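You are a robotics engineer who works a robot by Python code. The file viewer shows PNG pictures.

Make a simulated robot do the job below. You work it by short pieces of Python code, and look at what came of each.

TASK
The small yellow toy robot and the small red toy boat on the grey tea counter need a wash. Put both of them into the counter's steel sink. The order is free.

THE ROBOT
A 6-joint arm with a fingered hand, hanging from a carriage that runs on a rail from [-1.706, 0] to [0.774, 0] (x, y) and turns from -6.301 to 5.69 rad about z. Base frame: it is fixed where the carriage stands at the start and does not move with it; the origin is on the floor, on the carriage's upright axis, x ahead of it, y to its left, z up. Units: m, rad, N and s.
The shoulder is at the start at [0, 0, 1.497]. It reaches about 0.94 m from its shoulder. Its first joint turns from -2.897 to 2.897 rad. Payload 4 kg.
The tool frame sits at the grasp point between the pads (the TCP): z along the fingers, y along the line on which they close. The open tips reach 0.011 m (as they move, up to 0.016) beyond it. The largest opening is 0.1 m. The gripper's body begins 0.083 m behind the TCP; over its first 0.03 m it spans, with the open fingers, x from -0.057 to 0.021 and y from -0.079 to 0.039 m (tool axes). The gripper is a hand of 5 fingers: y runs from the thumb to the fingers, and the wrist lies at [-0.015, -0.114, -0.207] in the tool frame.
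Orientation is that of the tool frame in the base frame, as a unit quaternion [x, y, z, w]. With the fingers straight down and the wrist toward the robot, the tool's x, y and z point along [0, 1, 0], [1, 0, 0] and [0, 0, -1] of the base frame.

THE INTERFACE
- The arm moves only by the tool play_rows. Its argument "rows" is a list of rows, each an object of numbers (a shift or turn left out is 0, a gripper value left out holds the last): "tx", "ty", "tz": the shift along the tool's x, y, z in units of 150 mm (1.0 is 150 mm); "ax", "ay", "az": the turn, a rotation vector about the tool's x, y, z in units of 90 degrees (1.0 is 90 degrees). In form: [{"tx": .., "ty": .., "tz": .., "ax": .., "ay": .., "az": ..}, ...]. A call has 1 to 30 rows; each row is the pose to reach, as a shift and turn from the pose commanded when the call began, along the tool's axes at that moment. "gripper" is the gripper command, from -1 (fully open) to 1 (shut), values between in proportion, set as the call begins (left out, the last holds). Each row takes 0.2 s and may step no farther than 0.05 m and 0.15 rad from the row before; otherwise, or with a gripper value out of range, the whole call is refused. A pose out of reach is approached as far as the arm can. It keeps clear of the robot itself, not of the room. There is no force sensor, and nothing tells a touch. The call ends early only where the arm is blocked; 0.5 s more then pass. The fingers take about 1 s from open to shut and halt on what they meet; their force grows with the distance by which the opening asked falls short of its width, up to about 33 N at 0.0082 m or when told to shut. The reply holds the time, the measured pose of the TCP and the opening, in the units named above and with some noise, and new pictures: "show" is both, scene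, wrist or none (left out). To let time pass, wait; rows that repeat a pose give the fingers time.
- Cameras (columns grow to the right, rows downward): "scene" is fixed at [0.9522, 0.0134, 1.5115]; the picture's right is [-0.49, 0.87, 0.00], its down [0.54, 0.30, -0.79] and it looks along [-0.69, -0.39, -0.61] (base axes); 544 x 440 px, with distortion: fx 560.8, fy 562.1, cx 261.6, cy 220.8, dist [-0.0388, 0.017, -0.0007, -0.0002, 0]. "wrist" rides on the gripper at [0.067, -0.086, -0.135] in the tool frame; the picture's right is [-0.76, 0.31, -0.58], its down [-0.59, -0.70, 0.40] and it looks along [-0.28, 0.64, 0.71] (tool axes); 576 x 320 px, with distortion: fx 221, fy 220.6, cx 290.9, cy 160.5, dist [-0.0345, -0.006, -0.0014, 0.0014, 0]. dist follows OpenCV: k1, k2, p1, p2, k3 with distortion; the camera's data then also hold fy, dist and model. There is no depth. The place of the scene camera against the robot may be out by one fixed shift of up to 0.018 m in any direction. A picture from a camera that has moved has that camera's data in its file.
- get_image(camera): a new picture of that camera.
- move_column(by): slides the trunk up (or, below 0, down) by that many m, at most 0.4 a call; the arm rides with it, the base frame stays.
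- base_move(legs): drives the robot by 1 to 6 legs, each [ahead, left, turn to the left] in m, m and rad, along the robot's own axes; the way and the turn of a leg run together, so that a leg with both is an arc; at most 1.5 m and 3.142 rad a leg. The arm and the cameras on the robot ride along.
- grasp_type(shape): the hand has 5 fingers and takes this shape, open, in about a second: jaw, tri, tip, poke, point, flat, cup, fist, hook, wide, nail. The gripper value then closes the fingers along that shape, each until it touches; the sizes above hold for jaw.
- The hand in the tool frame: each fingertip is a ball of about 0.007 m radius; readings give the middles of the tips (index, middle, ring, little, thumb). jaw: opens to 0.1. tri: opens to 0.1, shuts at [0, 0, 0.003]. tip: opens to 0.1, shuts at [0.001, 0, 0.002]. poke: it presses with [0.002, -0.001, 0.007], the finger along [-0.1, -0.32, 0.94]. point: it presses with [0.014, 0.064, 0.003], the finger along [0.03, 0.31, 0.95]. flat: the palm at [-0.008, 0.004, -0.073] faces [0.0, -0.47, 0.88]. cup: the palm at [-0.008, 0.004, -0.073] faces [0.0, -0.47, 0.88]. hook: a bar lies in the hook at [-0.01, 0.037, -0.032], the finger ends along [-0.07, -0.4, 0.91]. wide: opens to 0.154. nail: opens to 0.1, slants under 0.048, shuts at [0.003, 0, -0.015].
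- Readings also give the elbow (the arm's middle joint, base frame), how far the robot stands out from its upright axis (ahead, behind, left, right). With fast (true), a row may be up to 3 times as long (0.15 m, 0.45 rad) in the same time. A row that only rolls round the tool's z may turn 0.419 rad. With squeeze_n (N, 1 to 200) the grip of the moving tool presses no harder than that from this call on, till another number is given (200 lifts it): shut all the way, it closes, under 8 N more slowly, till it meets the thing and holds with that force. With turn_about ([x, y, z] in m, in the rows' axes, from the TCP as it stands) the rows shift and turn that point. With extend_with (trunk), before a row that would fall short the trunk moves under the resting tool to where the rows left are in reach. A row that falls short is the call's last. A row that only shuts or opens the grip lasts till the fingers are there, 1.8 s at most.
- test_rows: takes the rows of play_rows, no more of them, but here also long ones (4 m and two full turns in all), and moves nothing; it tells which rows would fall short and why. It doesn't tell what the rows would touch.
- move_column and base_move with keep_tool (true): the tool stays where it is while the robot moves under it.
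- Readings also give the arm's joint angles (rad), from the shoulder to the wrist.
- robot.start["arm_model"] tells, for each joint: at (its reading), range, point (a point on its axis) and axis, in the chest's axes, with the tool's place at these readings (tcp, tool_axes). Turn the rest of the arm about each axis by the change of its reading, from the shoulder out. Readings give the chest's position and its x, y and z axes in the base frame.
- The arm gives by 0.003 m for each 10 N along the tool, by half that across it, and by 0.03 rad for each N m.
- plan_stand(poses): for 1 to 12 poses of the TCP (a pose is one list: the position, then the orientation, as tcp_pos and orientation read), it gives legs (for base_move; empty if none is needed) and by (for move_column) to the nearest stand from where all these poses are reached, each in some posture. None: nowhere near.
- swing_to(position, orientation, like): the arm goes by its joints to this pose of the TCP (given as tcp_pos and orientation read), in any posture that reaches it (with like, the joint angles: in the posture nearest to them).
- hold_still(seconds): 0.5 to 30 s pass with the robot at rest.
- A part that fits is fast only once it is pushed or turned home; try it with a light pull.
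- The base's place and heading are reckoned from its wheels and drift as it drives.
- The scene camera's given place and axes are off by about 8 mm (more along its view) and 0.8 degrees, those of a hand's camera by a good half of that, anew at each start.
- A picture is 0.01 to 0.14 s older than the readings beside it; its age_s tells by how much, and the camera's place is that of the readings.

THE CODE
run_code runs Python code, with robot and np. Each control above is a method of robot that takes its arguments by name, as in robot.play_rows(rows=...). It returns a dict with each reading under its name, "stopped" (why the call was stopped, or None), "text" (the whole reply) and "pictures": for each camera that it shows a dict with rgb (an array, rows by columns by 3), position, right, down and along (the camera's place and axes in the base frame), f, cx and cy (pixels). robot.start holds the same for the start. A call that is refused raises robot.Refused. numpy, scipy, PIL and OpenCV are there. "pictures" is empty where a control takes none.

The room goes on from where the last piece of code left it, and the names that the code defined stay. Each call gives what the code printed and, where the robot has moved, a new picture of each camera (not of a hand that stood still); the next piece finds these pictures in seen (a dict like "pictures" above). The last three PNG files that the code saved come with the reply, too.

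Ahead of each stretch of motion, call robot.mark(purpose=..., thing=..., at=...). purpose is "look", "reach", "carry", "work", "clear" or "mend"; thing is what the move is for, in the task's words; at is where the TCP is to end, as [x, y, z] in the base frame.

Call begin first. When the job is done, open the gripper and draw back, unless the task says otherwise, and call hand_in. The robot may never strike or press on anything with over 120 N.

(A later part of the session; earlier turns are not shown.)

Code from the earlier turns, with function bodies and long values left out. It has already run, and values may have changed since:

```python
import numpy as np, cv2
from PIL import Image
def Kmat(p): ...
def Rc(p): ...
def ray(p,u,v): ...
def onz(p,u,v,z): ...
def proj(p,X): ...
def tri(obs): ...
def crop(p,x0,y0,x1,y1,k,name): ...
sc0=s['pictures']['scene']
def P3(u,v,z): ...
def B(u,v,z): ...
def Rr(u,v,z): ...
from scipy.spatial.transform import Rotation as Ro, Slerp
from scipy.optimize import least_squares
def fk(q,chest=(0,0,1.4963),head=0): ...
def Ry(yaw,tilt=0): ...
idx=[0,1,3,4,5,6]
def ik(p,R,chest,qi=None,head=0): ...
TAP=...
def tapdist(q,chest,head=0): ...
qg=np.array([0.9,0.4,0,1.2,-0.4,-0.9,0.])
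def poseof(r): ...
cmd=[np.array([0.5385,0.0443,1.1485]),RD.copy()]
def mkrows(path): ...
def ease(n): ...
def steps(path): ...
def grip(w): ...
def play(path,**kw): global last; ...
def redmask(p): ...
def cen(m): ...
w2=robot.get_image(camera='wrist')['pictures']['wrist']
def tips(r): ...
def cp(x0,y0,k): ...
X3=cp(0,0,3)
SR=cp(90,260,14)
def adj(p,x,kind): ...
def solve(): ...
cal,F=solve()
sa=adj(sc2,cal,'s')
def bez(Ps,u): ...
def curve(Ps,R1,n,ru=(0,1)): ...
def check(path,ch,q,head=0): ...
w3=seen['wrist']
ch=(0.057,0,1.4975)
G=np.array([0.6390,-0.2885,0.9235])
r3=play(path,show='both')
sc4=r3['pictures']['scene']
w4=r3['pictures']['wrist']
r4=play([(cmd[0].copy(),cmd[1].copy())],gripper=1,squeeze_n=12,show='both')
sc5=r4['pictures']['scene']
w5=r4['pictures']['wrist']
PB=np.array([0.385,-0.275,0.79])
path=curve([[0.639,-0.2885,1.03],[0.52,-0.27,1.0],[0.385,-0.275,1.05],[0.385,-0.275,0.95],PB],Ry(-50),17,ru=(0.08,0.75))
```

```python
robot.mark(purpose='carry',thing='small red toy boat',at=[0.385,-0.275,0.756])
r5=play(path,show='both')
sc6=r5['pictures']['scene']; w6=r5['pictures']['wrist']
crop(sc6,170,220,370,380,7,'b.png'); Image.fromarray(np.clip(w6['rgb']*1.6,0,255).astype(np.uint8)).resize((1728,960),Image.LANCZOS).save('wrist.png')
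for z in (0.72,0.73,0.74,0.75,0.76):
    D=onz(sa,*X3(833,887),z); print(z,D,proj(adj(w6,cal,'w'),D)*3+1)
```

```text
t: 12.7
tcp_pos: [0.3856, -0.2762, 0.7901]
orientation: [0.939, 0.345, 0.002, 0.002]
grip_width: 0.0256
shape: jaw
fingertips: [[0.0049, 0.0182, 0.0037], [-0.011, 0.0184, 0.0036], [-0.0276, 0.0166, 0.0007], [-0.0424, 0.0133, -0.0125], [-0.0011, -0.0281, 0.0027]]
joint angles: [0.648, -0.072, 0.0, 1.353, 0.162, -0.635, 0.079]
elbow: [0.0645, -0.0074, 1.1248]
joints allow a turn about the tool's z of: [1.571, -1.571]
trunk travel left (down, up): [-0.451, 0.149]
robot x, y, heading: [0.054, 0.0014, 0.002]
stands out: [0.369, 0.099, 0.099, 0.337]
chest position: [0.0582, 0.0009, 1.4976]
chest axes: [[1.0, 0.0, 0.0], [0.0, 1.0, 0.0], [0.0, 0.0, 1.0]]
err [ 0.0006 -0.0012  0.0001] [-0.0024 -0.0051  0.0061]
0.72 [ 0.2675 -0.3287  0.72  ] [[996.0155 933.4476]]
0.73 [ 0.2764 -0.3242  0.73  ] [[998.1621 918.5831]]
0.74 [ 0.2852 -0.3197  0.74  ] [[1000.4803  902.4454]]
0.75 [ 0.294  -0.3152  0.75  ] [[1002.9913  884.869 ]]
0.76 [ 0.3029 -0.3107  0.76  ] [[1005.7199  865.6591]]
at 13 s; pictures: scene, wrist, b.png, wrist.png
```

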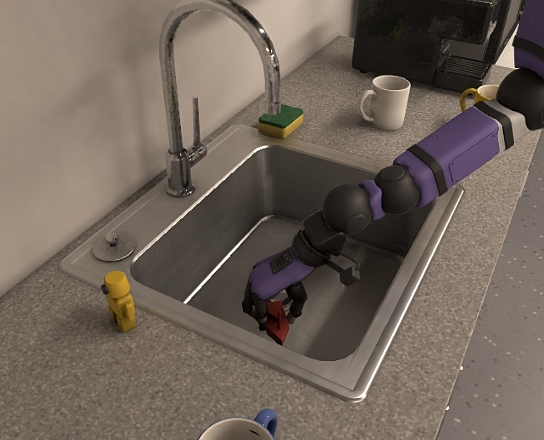

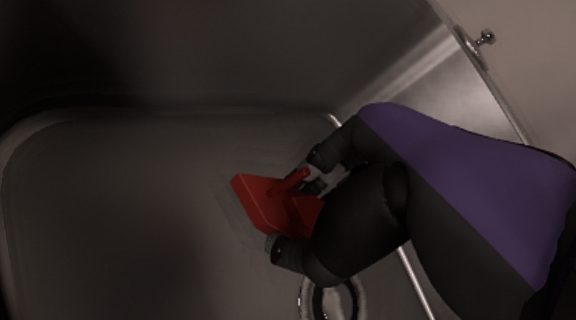

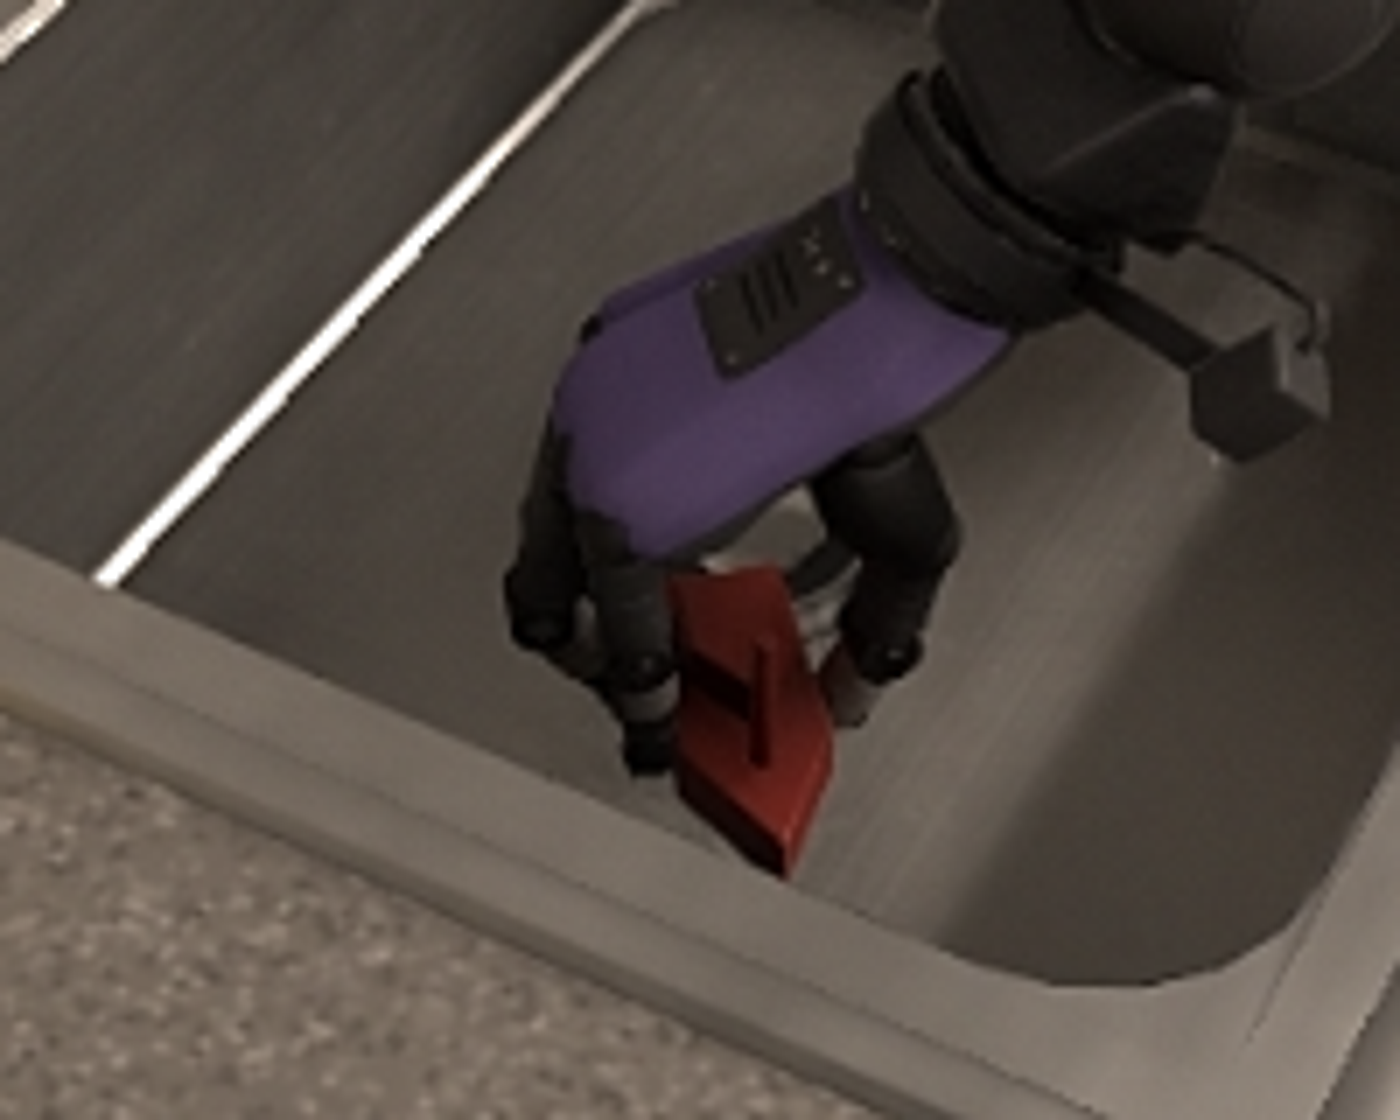

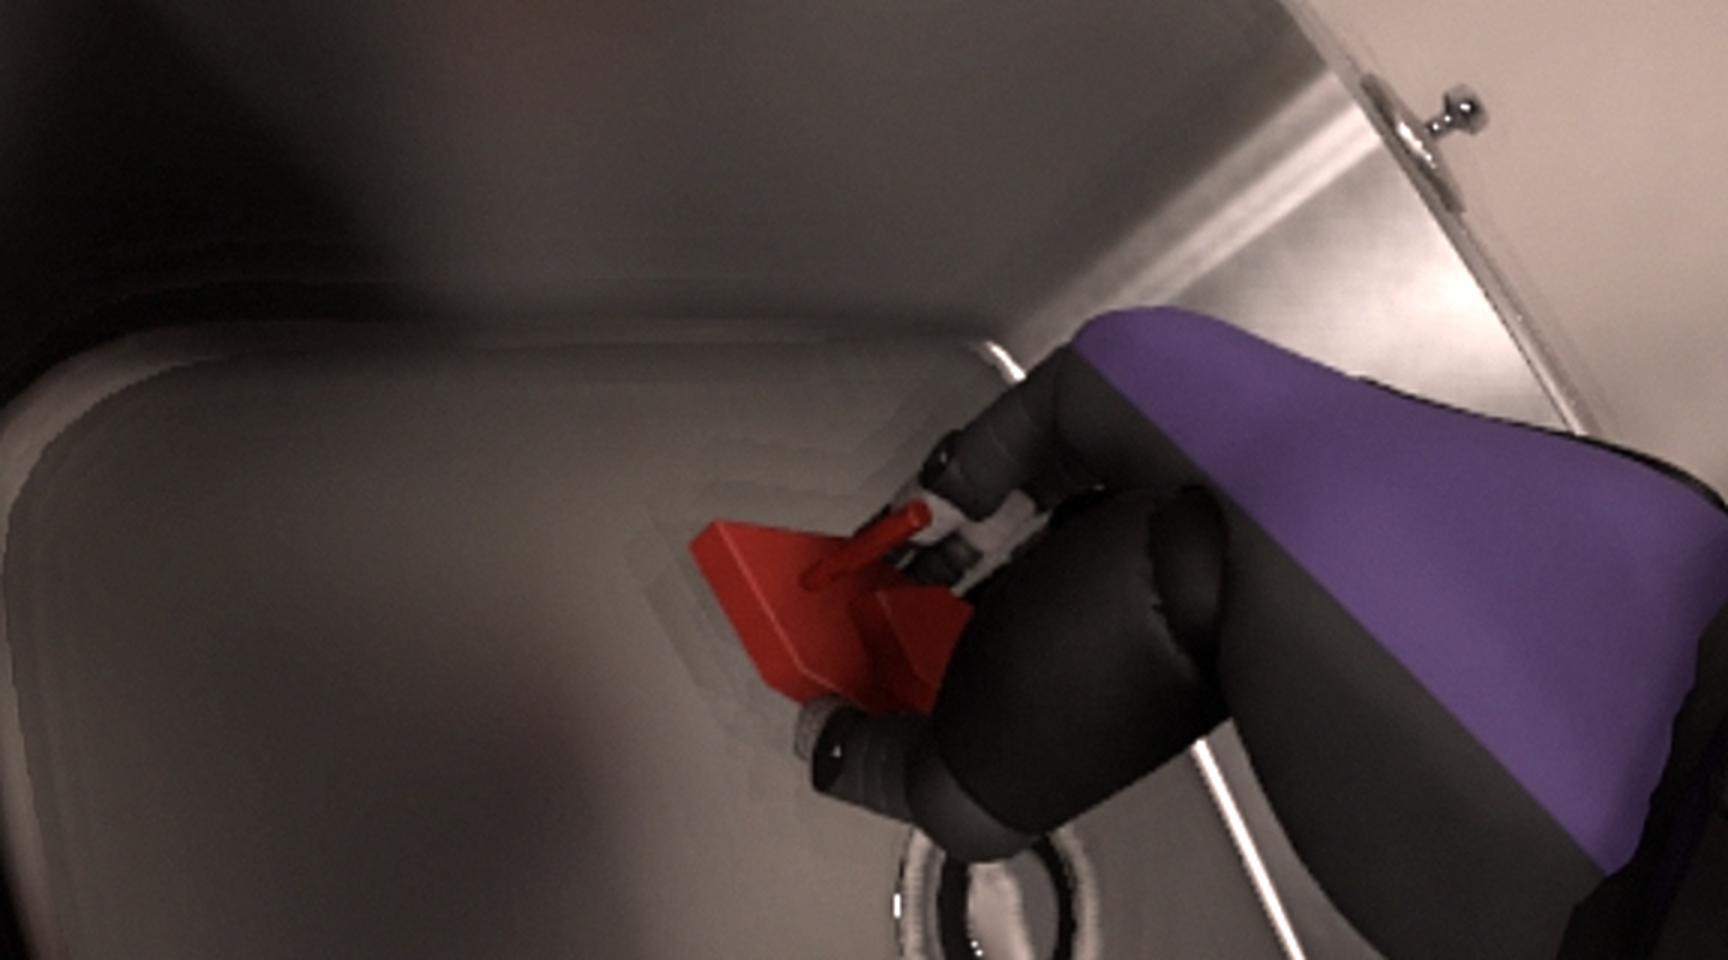

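```python
def cropg(p,x0,y0,x1,y1,k,g=1.0):
    return np.array(Image.fromarray(np.clip(p['rgb'][y0:y1,x0:x1]*g,0,255).astype(np.uint8)).resize(((x1-x0)*k,(y1-y0)*k),Image.BICUBIC))
Image.fromarray(cropg(sc0,245,270,310,320,18,1.6)).save('a.png')
Image.fromarray(cropg(w6,285,260,380,320,13,1.9)).save('b.png')
```

```text
at 13 s; pictures: a.png, b.png
```

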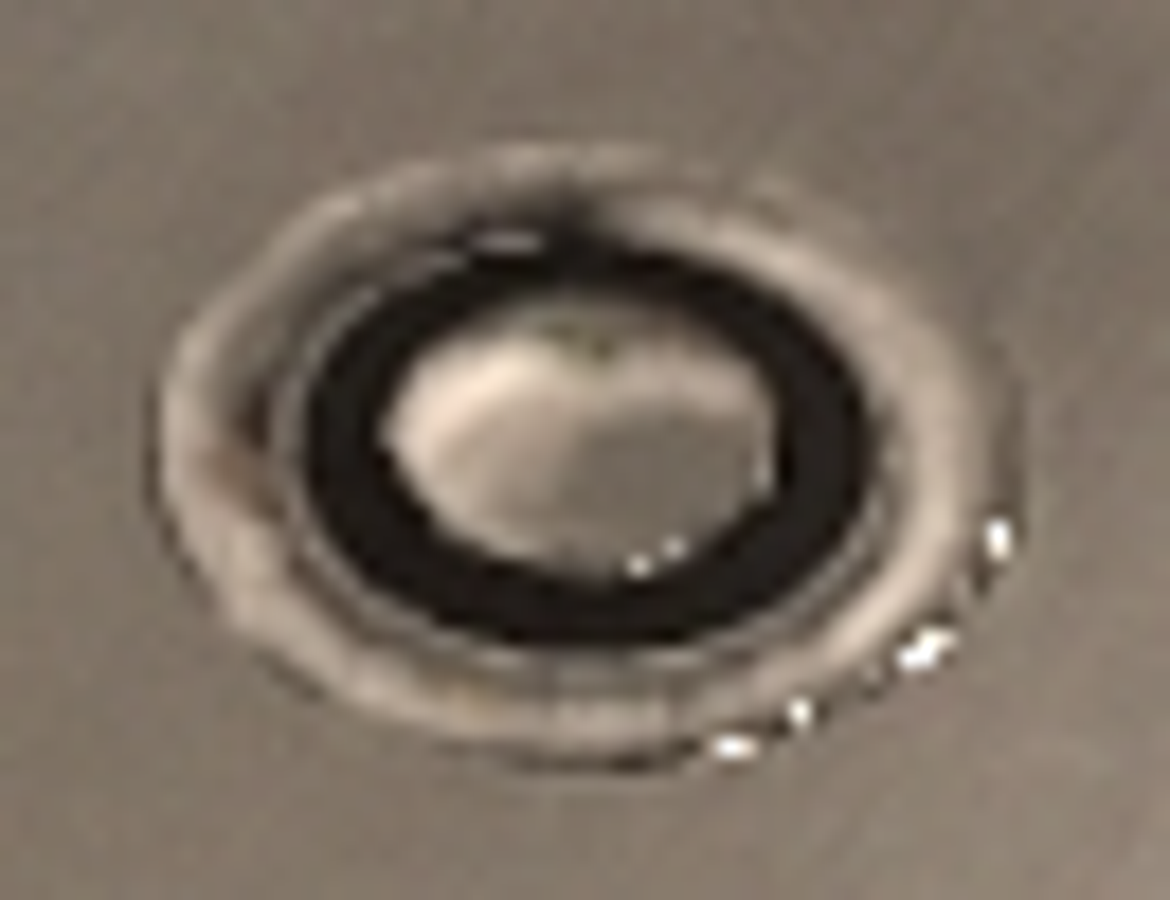

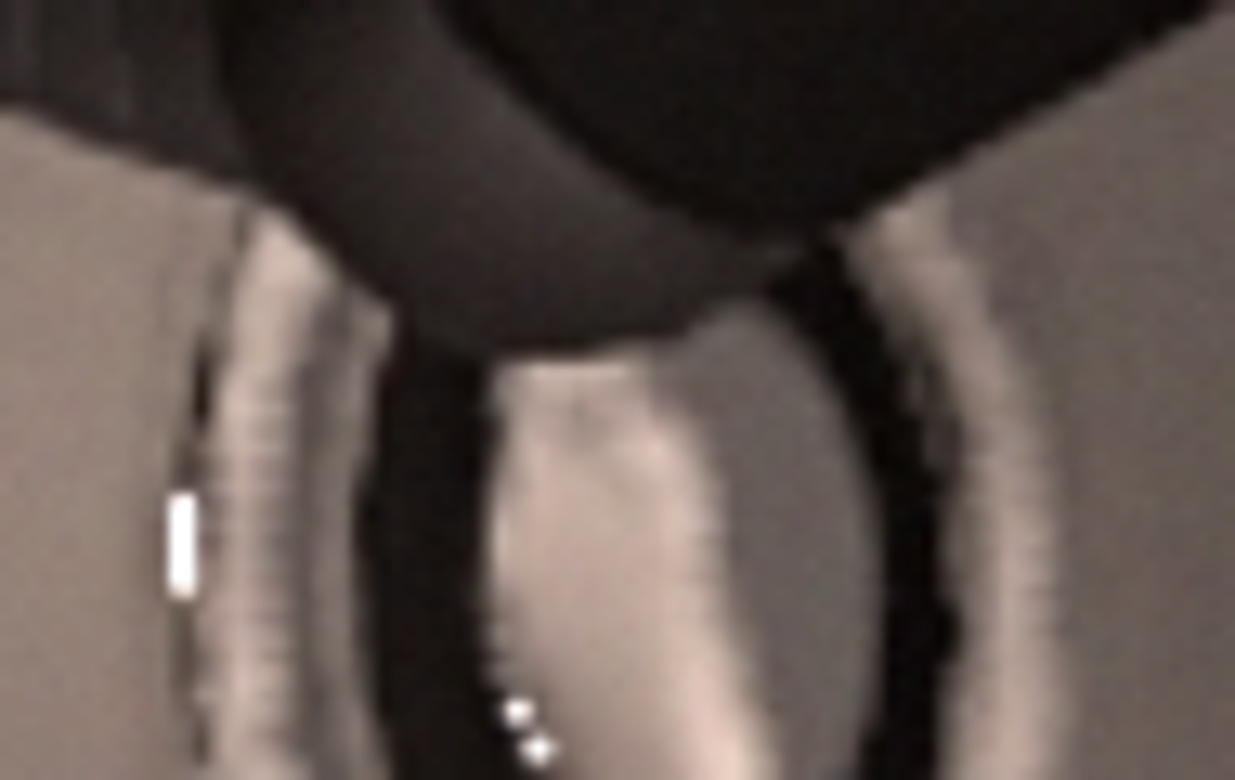

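```python
A=cp(245,270,18); Bq=cp(285,260,13); w6a=adj(w6,cal,'w')
def fitring(sp,wp):
    def f(c):
        P=np.array([onz(sa,*A(*a),c[3]) for a in sp]+[onz(w6a,*Bq(*a),c[3]) for a in wp])[:,:2]
        return np.linalg.norm(P-c[:2],axis=1)-c[2]
    r=least_squares(f,[.28,-.32,.03,.74],x_scale=.01); print(r.x,np.sqrt(2*r.cost/len(r.fun)))
fitring([(305,440),(360,325),(470,262),(680,255),(810,325),(872,450),(820,560),(700,632),(590,650),(450,625),(345,545)],[(395,335),(365,460),(358,570),(388,760),(835,250),(905,380),(945,540),(945,720)])
fitring([(150,450),(220,590),(340,705),(600,770),(830,700),(990,560),(1020,440),(800,190),(570,138),(330,205),(200,320)],[(245,215),(200,380),(175,540),(195,750),(950,210),(1030,390),(1065,560),(1070,720)])
# boat in hand
Cb=cp(170,220,7); s6=adj(sc6,cal,'s')
for n,a,b in (('bowb',Cb(785,880),X3(690,548)),('bowt',Cb(790,835),X3(716,520)),('mast',Cb(762,652),X3(918,513))):
    print(n,tri([(s6,*a),(w6a,*b)]))
for n,a,b in (('bowb',cp(110,310,10)(888,925),cp(210,130,7)(143,333)),('bowt',cp(110,310,10)(880,843),cp(210,130,7)(210,275))):
    print(n,tri([(adj(sc5,cal,'s'),*a),(adj(w5,cal,'w'),*b)]))
print([onz(w6a,*X3(*a),.735) for a in ((300,360),(600,350),(900,345),(20,700),(1210,770),(1290,950))])
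```

```text
[ 0.2839 -0.3208  0.0299  0.7422] 0.0006352938287903948
[ 0.2827 -0.3213  0.0454  0.7406] 0.0008139065078747949
bowb (array([ 0.417 , -0.2424,  0.7791]), [np.float64(0.0001950425665377837), np.float64(0.0001950425665378173)])
bowt (array([ 0.4176, -0.2414,  0.7965]), [np.float64(7.305487668776658e-05), np.float64(7.305487668761632e-05)])
mast (array([ 0.4004, -0.2591,  0.8341]), [np.float64(0.0015378147266941638), np.float64(0.001537814726694246)])
bowb (array([ 0.6419, -0.2413,  0.9097]), [np.float64(0.0011019049417814923), np.float64(0.001101904941781449)])
bowt (array([ 0.6418, -0.2412,  0.9263]), [np.float64(0.0008968202432251227), np.float64(0.0008968202432251513)])
[array([ 0.4994, -0.1804,  0.735 ]), array([ 0.4985, -0.258 ,  0.735 ]), array([ 0.4954, -0.397 ,  0.735 ]), array([ 0.4304, -0.1228,  0.735 ]), array([ 0.2555, -0.4759,  0.735 ]), array([ 0.1692, -0.4719,  0.735 ])]
at 13 s; pictures: none, as the robot has not moved
```

```python
P=np.array([0.385,-0.275,0.7525])
path=[(cmd[0]+(P-cmd[0])*u,cmd[1].copy()) for u in (0.3,0.62,0.86,1.0)]
robot.mark(purpose='carry',thing='small red toy boat',at=P.tolist())
r6=play(path,show='both')
sc7=r6['pictures']['scene']; w7=r6['pictures']['wrist']
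Image.fromarray(cropg(sc7,220,260,360,380,9,1.5)).save('a.png')
Image.fromarray(np.hstack([cropg(w6,210,140,340,280,6,1.8),cropg(w7,210,140,340,280,6,1.8)])).save('b.png')
```

```text
t: 13.8
tcp_pos: [0.3867, -0.2767, 0.7539]
orientation: [0.939, 0.344, 0.002, 0.002]
grip_width: 0.0269
shape: jaw
fingertips: [[0.0065, 0.0182, 0.0041], [-0.011, 0.0184, 0.0036], [-0.0276, 0.0166, 0.0007], [-0.0424, 0.0133, -0.0125], [-0.0006, -0.0293, 0.0028]]
joint angles: [0.649, -0.023, 0.0, 1.176, 0.15, -0.508, 0.103]
elbow: [0.0799, -0.0194, 1.1255]
joints allow a turn about the tool's z of: [1.222, -1.396]
trunk travel left (down, up): [-0.451, 0.149]
robot x, y, heading: [0.054, 0.0014, 0.002]
stands out: [0.369, 0.099, 0.099, 0.336]
chest position: [0.0583, 0.0008, 1.4976]
chest axes: [[1.0, 0.0, 0.0001], [0.0, 1.0, -0.0001], [-0.0001, 0.0001, 1.0]]
err [ 0.0017 -0.0017  0.0014] [-0.0024 -0.0051  0.0042]
at 14 s; pictures: scene, wrist, a.png, b.png
```

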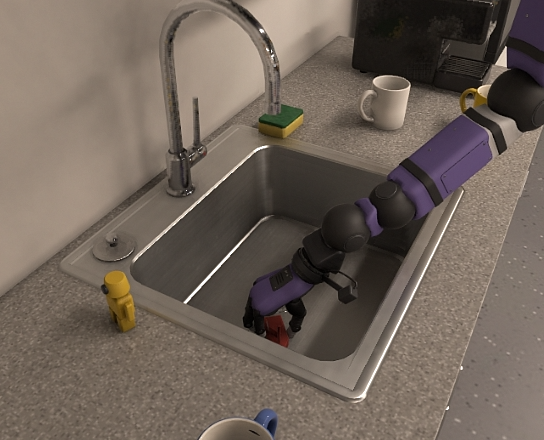

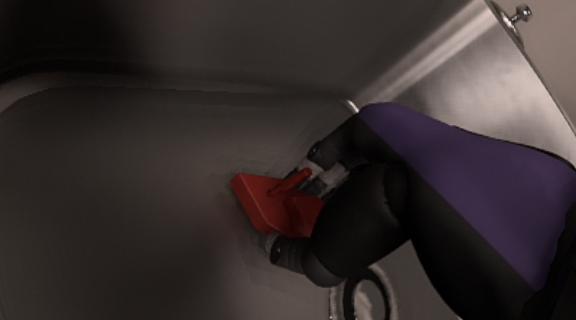

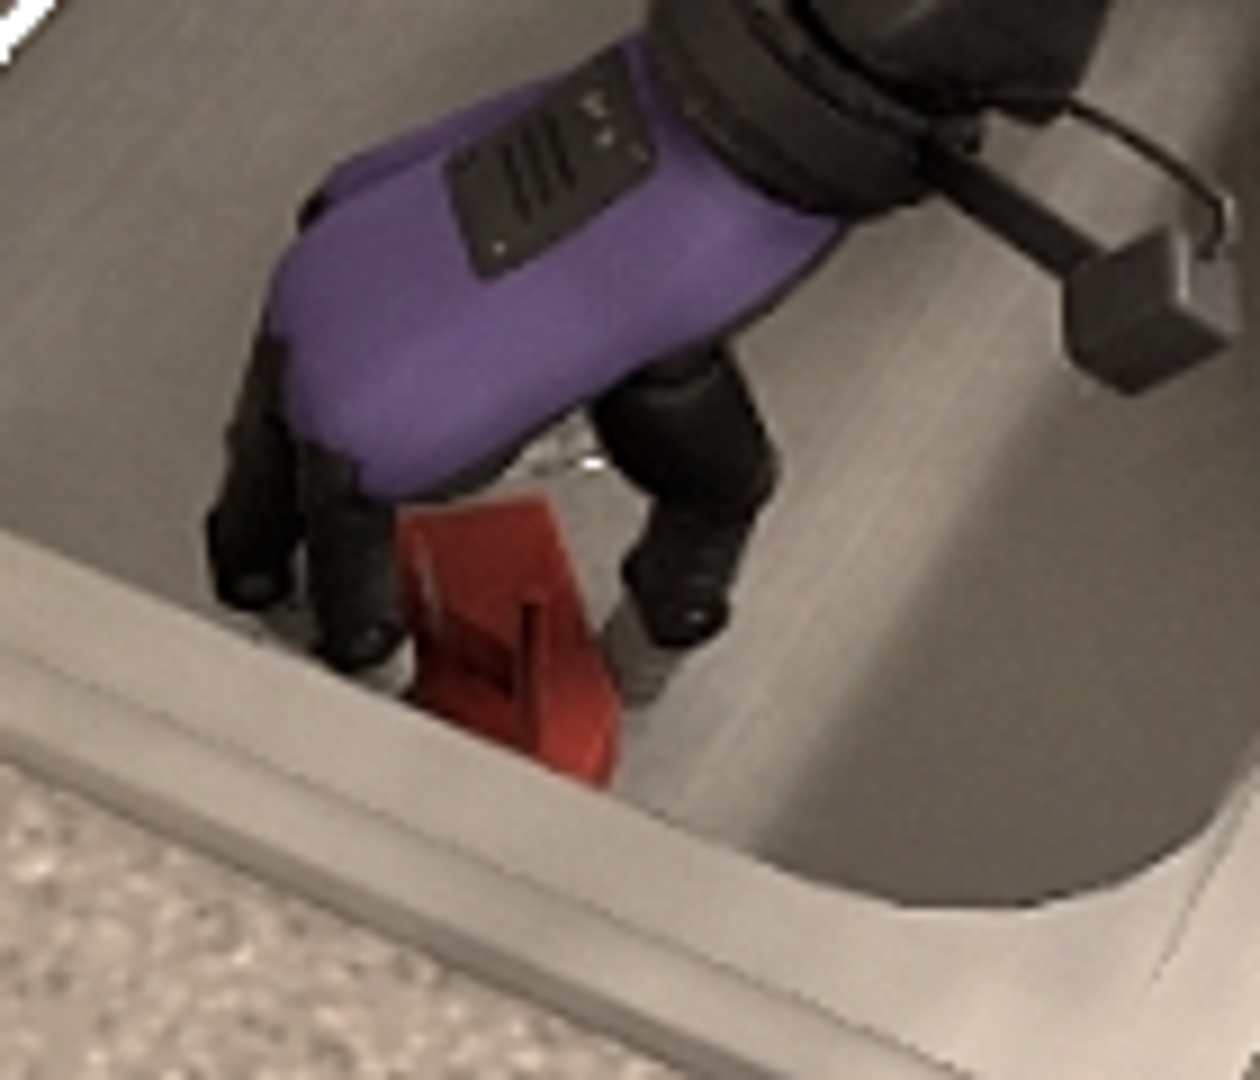

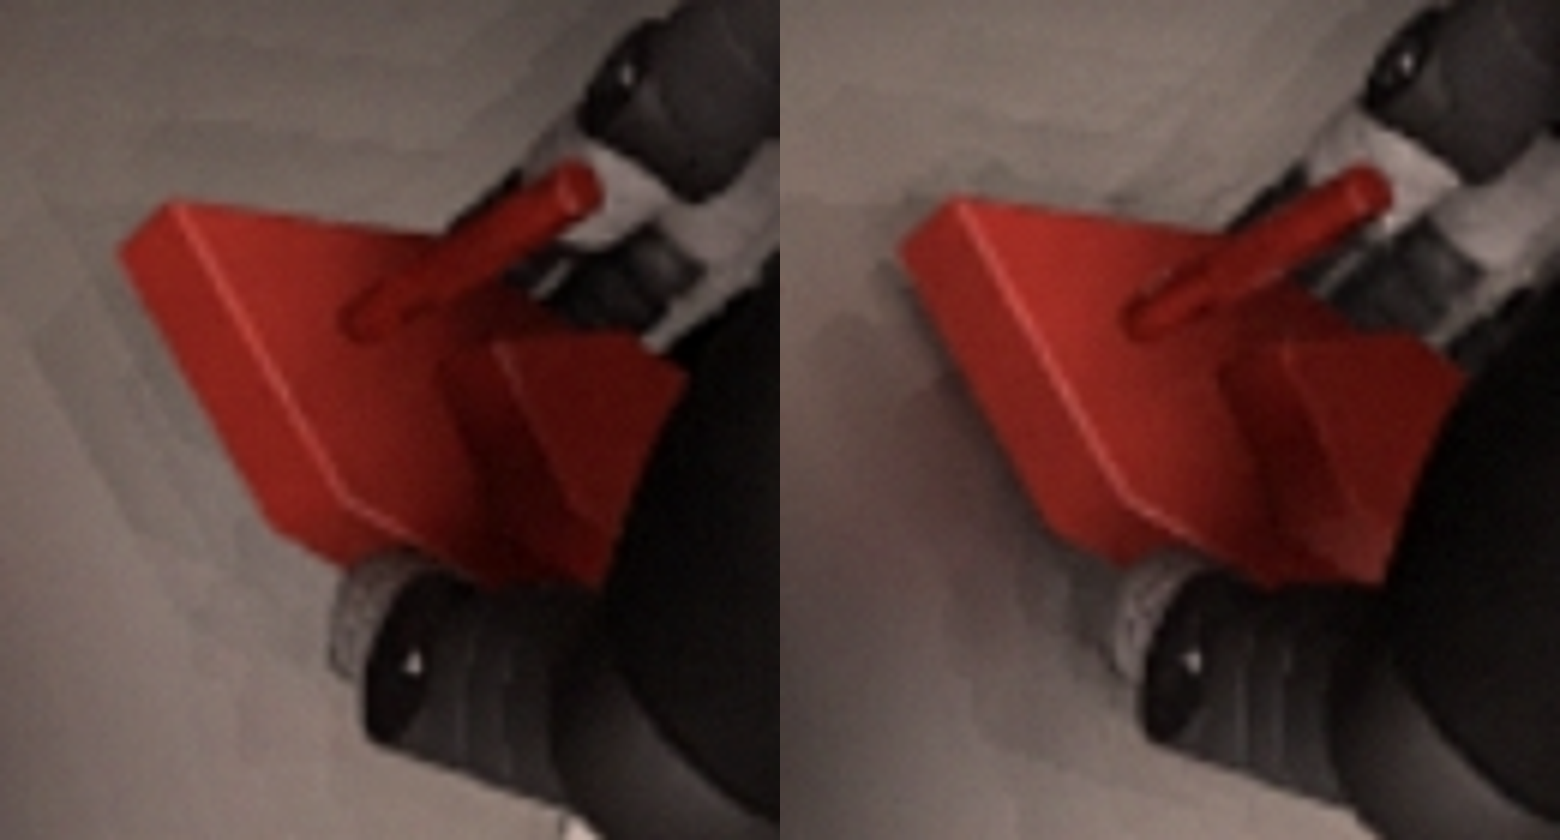

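```python
Z=0.91; s7=adj(sc7,cal,'s')
print('foot',onz(sa,*SR(475,1010),Z),onz(sa,*SR(635,920),Z),onz(sa,*SR(330,870),Z),onz(sa,*SR(365,885),Z))
H=F['head']
print('head rim',onz(sa,*SR(210,265),H[2]),onz(sa,*SR(480,220),H[2]))
Image.fromarray(cropg(sc7,90,260,150,340,14,1.4)).save('a.png')
Image.fromarray(np.vstack([cropg(w4,355,285,465,320,12,1.8),cropg(w3,325,285,435,320,12,1.8),cropg(w2,325,250,435,305,12,1.8)])).save('b.png')
# wire model overlay
def box(c,h,yaw):
    R=Ro.from_euler('z',yaw,degrees=True).as_matrix(); V=np.array([[a,b,d] for a in(-1,1) for b in(-1,1) for d in(-1,1)])*h+c
    return V@R.T,[(i,j) for i in range(8) for j in range(i) if bin(i^j).count('1')==1]
def overlay(p,cam,x0,y0,x1,y1,k,o,yaw,g=1.5):
    im=cropg(p,x0,y0,x1,y1,k,g).copy()
    for c,h in (([0,0,.013],[.009,.0135,.013]),([0,0,.045],[.0095,.016,.019])):
        V,E=box(np.array(c),np.array(h),yaw); uv=((proj(cam,V+o)-[x0,y0]+.5)*k).astype(int)
        for i,j in E: cv2.line(im,tuple(map(int,uv[i])),tuple(map(int,uv[j])),(0,255,255),1)
    return im
o=np.array([H[0],H[1],Z])
Image.fromarray(np.hstack([overlay(sc7,s7,95,265,145,340,12,o,y) for y in (-15,-25,-35)])).save('c.png')
```

```text
foot [ 0.5998 -0.3949  0.91  ] [ 0.583  -0.3886  0.91  ] [ 0.5928 -0.4195  0.91  ] [ 0.5926 -0.4151  0.91  ]
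head rim [ 0.5937 -0.4147  0.9959] [ 0.5767 -0.3967  0.9959]
at 14 s; pictures: a.png, b.png, c.png
```

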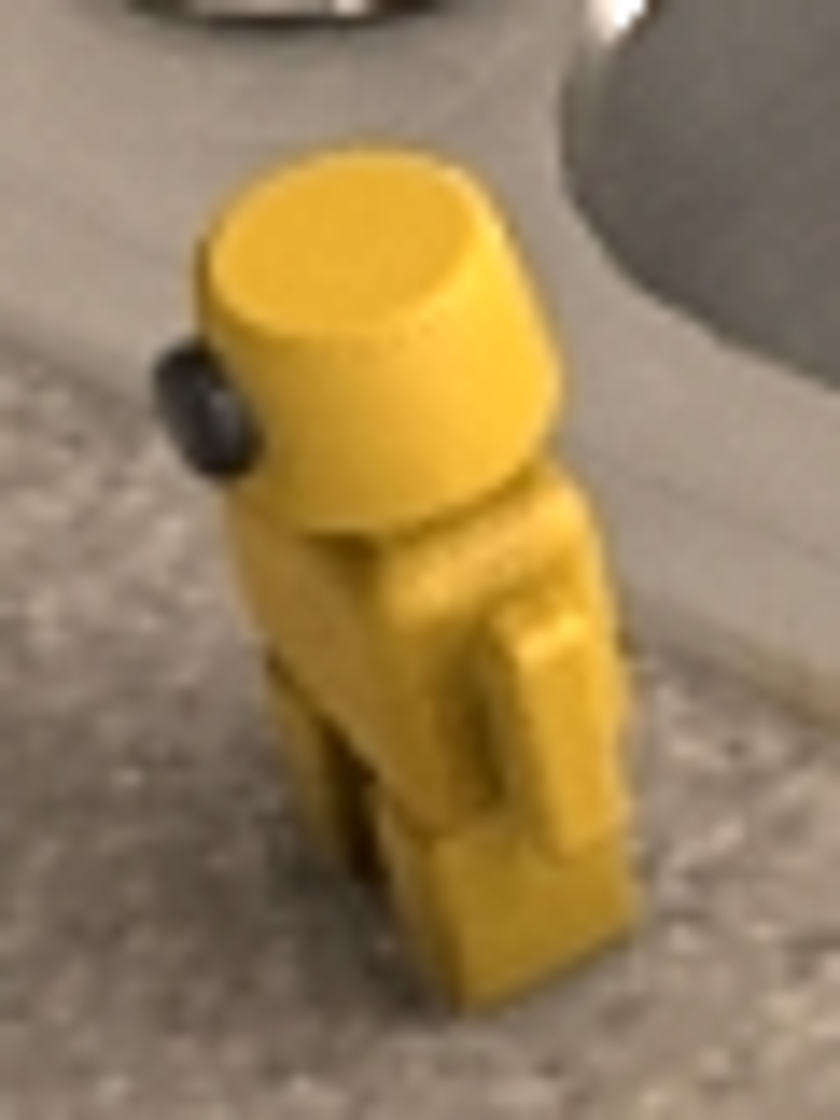

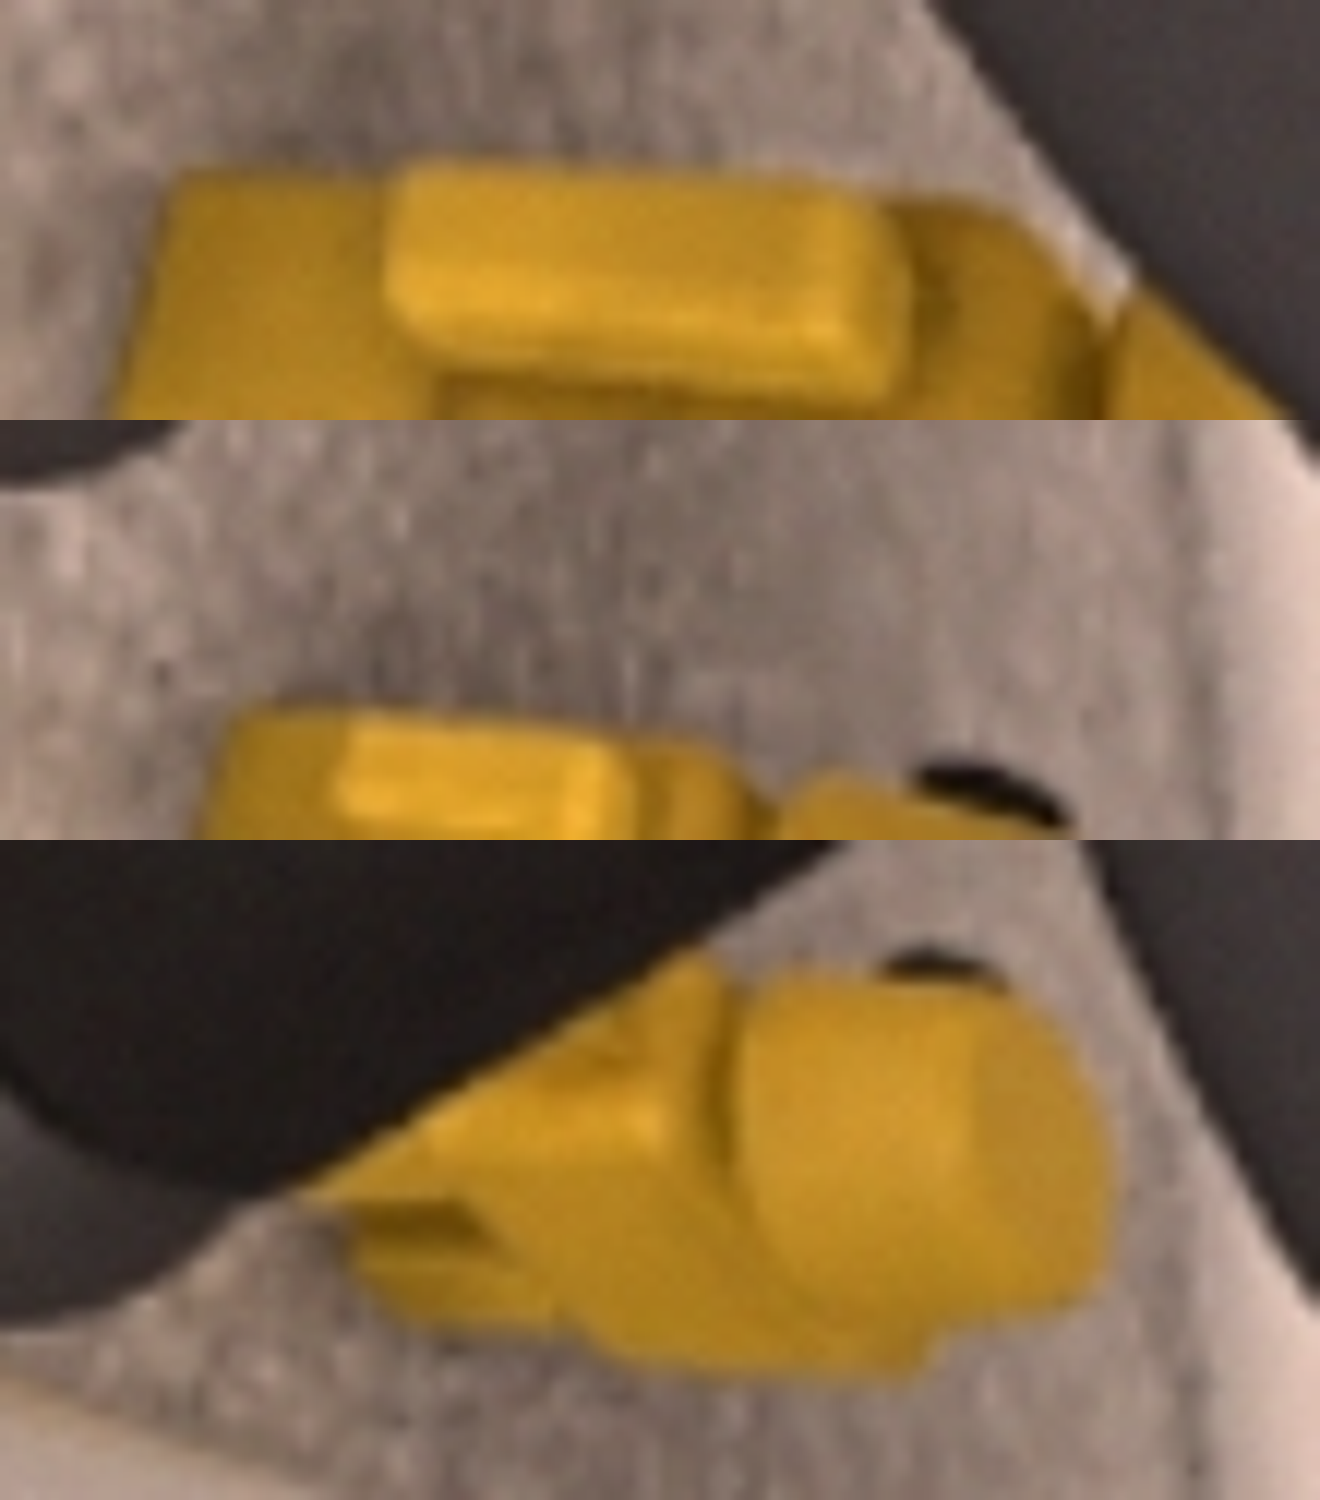

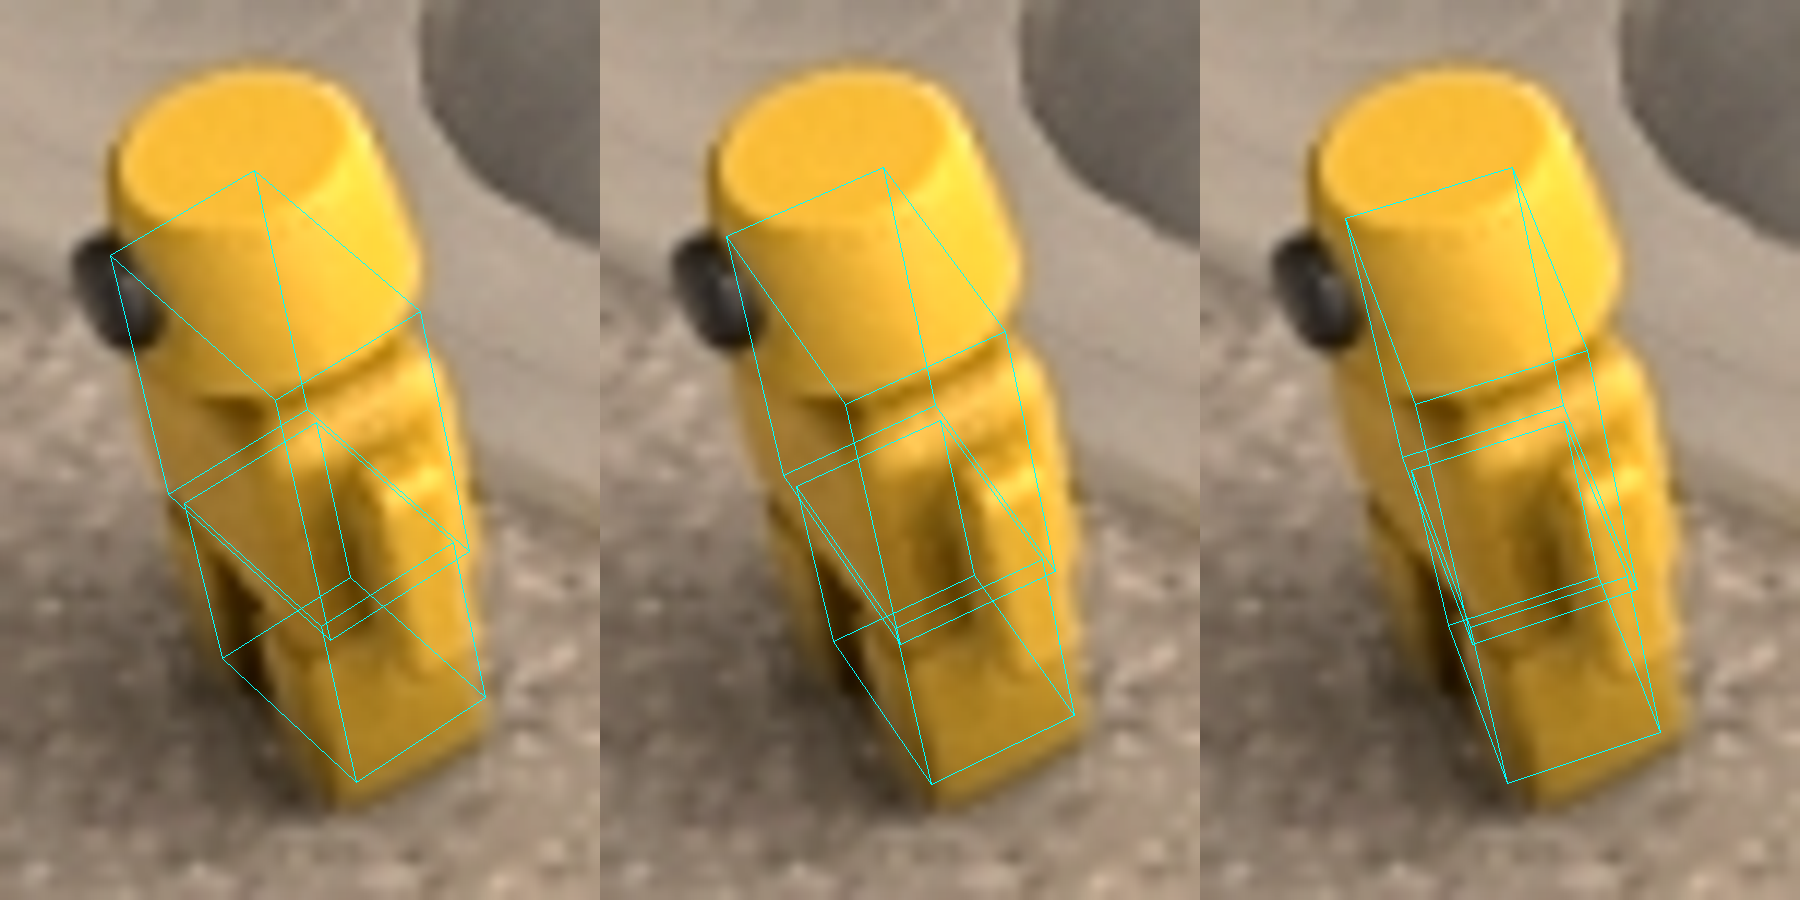

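```python
robot.mark(purpose='clear',thing='small red toy boat',at=[0.385,-0.275,1.03])
r7=play([(cmd[0].copy(),cmd[1].copy())],gripper=grip(0.07))
r8=robot.move_column(by=0.08); print(r8['text'])
cmd[0]=cmd[0]+[0,0,0.08]
ch=tuple(r8['chest position'])
path=curve([[0.385,-0.275,1.03]],Ry(-45),6)
check(path,ch,np.array(r8['joint angles']))
if r8['stopped'] is None and abs(r8['tcp_pos'][2]-cmd[0][2])<0.01 and r7['grip_width']>0.06:
    r9=play(path)
```

```text
t: 15.3
tcp_pos: [0.3857, -0.2758, 0.752]
orientation: [0.939, 0.345, 0.001, 0.002]
grip_width: 0.0708
shape: jaw
fingertips: [[0.007, 0.0408, 0.0039], [-0.0114, 0.0422, 0.0033], [-0.0265, 0.0424, 0.0004], [-0.0431, 0.0428, -0.0151], [-0.0006, -0.0444, 0.0032]]
joint angles: [0.648, -0.023, 0.0, 1.175, 0.15, -0.508, 0.103]
elbow: [0.0791, -0.0179, 1.1253]
joints allow a turn about the tool's z of: [1.222, -1.396]
trunk travel left (down, up): [-0.451, 0.149]
robot x, y, heading: [0.054, 0.0014, 0.002]
stands out: [0.37, 0.099, 0.099, 0.346]
chest position: [0.0582, 0.0009, 1.4976]
chest axes: [[1.0, 0.0, 0.0], [0.0, 1.0, 0.0], [0.0, 0.0, 1.0]]
err [ 0.0007 -0.0008 -0.0005] [-0.0031 -0.0032  0.0061]
t: 16.8
tcp_pos: [0.3859, -0.2754, 0.8315]
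orientation: [0.939, 0.345, 0.001, 0.002]
grip_width: 0.0703
shape: jaw
fingertips: [[0.007, 0.0408, 0.0039], [-0.0114, 0.0422, 0.0033], [-0.0265, 0.0424, 0.0004], [-0.0431, 0.0428, -0.0151], [0.0004, -0.0434, 0.0034]]
joint angles: [0.648, -0.026, 0.0, 1.185, 0.15, -0.515, 0.101]
elbow: [0.0784, -0.018, 1.2043]
trunk travel left (down, up): [-0.531, 0.069]
robot x, y, heading: [0.054, 0.0014, 0.002]
stands out: [0.371, 0.099, 0.099, 0.346]
chest position: [0.0568, 0.0007, 1.5748]
chest axes: [[1.0, 0.0, 0.0], [0.0, 1.0, 0.0], [0.0, 0.0, 1.0]]
[ 0.385  -0.275   0.8526] yaw -50 e 0.0000 [ 0.64 -0.06  1.29  0.17 -0.6   0.09] tap 0.164
[ 0.385  -0.275   0.8876] yaw -49 e 0.0000 [ 0.65 -0.09  1.45  0.17 -0.71  0.06] tap 0.150
[ 0.385  -0.275   0.9312] yaw -48 e 0.0000 [ 0.66 -0.13  1.62  0.15 -0.85  0.02] tap 0.136
[ 0.385  -0.275   0.9749] yaw -46 e 0.0000 [ 0.67 -0.14  1.76  0.14 -0.98 -0.01] tap 0.130
[ 0.385  -0.275   1.0099] yaw -45 e 0.0000 [ 0.68 -0.14  1.87  0.14 -1.08 -0.04] tap 0.129
[ 0.385 -0.275  1.03 ] yaw -45 e 0.0000 [ 0.67 -0.14  1.93  0.16 -1.14 -0.06] tap 0.129
(np.float64(0.043614583333333345), 0.027027390569423288)
every row is in reach
fingertips at the last pose, as now bent (base frame): [[0.418, -0.3, 1.026], [0.407, -0.313, 1.026], [0.396, -0.325, 1.03], [0.385, -0.336, 1.045], [0.354, -0.245, 1.027]]
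t: 18.3
tcp_pos: [0.3849, -0.2756, 1.0307]
orientation: [0.924, 0.382, 0.002, 0.002]
grip_width: 0.0703
shape: jaw
fingertips: [[0.0059, 0.0422, 0.0034], [-0.0114, 0.0422, 0.0033], [-0.0265, 0.0424, 0.0004], [-0.0431, 0.0428, -0.0151], [0.0004, -0.0434, 0.0034]]
joint angles: [0.674, -0.14, 0.0, 1.927, 0.162, -1.134, -0.058]
elbow: [0.0465, 0.0108, 1.2027]
joints allow a turn about the tool's z of: [0.0, 0.0]
trunk travel left (down, up): [-0.531, 0.069]
robot x, y, heading: [0.054, 0.0014, 0.002]
stands out: [0.375, 0.1, 0.1, 0.346]
chest position: [0.0567, 0.0007, 1.5748]
chest axes: [[1.0, 0.0, 0.0], [0.0, 1.0, 0.0], [0.0, 0.0, 1.0]]
err [-0.0001 -0.0006  0.0007] [-0.0022 -0.0052 -0.0014]
at 18 s; pictures: scene, wrist
```

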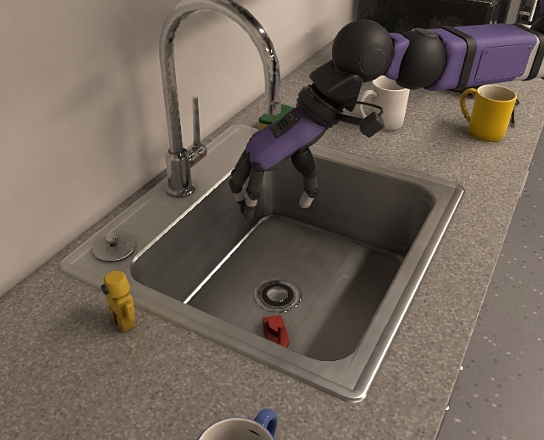

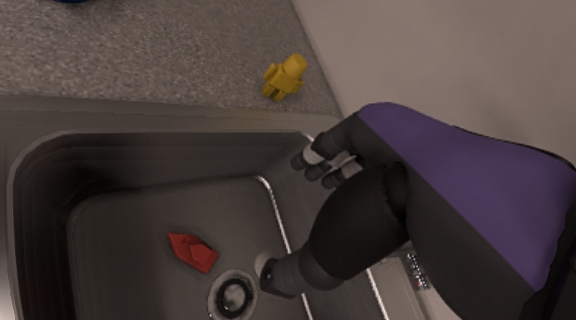

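```python
sc8=seen['scene']; w8=seen['wrist']; w8a=adj(w8,cal,'w')
o=np.array([0.5865,-0.405,0.91])
Image.fromarray(np.hstack([cropg(w8,255,45,320,110,12,1.5),overlay(w8,w8a,255,45,320,110,12,o,-18)])).save('a.png')
print((proj(w8a,F['head'])-[255,45]+.5)*12)
for cx in (0.257,):
    c2=(cx,0,1.575); q=np.array(r9['joint angles'])
    for p,y in (([.585,-.275,1.03],-45),([.586,-.36,1.03],-30),([.586,-.405,1.02],-22),([.586,-.405,.956],-22),([.55,-.4,1.0],-30),([.48,-.39,1.0],-55),([.42,-.39,.97],-70),([.42,-.39,.787],-70)):
        q,e=ik(np.array(p),Ry(y),c2,q); print(p,y,round(e,4),np.round(q[idx],2),round(tapdist(q,c2),3))
TAP=TAP+[0.016,0.017,0]
for cx in (0.257,0.30):
    c2=(cx,0,1.575); q=qg
    for p,y in (([.586,-.405,1.02],-22),([.586,-.405,.956],-22),([.55,-.4,1.0],-30),([.48,-.39,1.0],-55),([.42,-.39,.97],-70),([.42,-.39,.97],-80),([.42,-.39,.787],-70),([.42,-.39,.787],-80)):
        q,e=ik(np.array(p),Ry(y),c2,q); print(cx,p,y,round(e,4),np.round(q[idx],2),round(tapdist(q,c2),3))
```

```text
[[551.5541 191.7536]]
[0.585, -0.275, 1.03] -45 0.0 [ 0.67 -0.14  1.93  0.16 -1.14 -0.06] 0.269
[0.586, -0.36, 1.03] -30 0.0 [ 1.1   0.11  1.68 -0.79 -1.09  0.25] 0.154
[0.586, -0.405, 1.02] -22 0.0 [ 1.19  0.26  1.44 -0.95 -1.01  0.17] 0.123
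[0.586, -0.405, 0.956] -22 0.0 [ 1.16  0.25  1.25 -0.71 -0.87 -0.08] 0.132
[0.55, -0.4, 1.0] -30 0.0 [ 1.23  0.15  1.52 -0.8  -1.    0.12] 0.112
[0.48, -0.39, 1.0] -55 0.0 [ 1.19 -0.07  1.77 -0.28 -1.05  0.06] 0.137
[0.42, -0.39, 0.97] -70 0.0 [ 1.2  -0.16  1.76  0.02 -0.96 -0.  ] 0.118
[0.42, -0.39, 0.787] -70 0.0 [ 1.2   0.05  0.94  0.01 -0.34  0.01] 0.161
0.257 [0.586, -0.405, 1.02] -22 0.0 [ 1.19  0.26  1.44 -0.95 -1.01  0.17] 0.103
0.257 [0.586, -0.405, 0.956] -22 0.0 [ 1.16  0.25  1.25 -0.71 -0.87 -0.08] 0.111
0.257 [0.55, -0.4, 1.0] -30 0.0 [ 1.23  0.15  1.52 -0.8  -1.    0.12] 0.09
0.257 [0.48, -0.39, 1.0] -55 0.0 [ 1.19 -0.07  1.77 -0.28 -1.05  0.06] 0.114
0.257 [0.42, -0.39, 0.97] -70 0.0 [ 1.2  -0.16  1.76  0.02 -0.96 -0.  ] 0.097
0.257 [0.42, -0.39, 0.97] -80 0.0 [ 1.05 -0.15  1.75  0.36 -0.96 -0.02] 0.113
0.257 [0.42, -0.39, 0.787] -70 0.0 [ 1.2   0.05  0.94  0.01 -0.34  0.01] 0.142
0.257 [0.42, -0.39, 0.787] -80 0.0 [ 1.09  0.05  0.93  0.19 -0.35  0.18] 0.16
0.3 [0.586, -0.405, 1.02] -22 0.0 [ 1.31  0.23  1.49 -1.1  -1.    0.22] 0.107
0.3 [0.586, -0.405, 0.956] -22 0.0 [ 1.28  0.2   1.31 -0.83 -0.89 -0.08] 0.116
0.3 [0.55, -0.4, 1.0] -30 0.0 [ 1.35  0.12  1.56 -0.96 -1.    0.15] 0.092
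0.3 [0.48, -0.39, 1.0] -55 0.0 [ 1.36 -0.1   1.81 -0.49 -1.04  0.1 ] 0.112
0.3 [0.42, -0.39, 0.97] -70 0.0 [ 1.39 -0.19  1.79 -0.17 -0.96  0.01] 0.097
0.3 [0.42, -0.39, 0.97] -80 0.0 [ 1.23 -0.19  1.8   0.18 -0.96 -0.01] 0.113
0.3 [0.42, -0.39, 0.787] -70 0.0 [ 1.37  0.01  0.98 -0.09 -0.35 -0.08] 0.144
0.3 [0.42, -0.39, 0.787] -80 0.0 [ 1.25  0.    0.99  0.09 -0.35  0.08] 0.161
at 18 s; pictures: a.png
```

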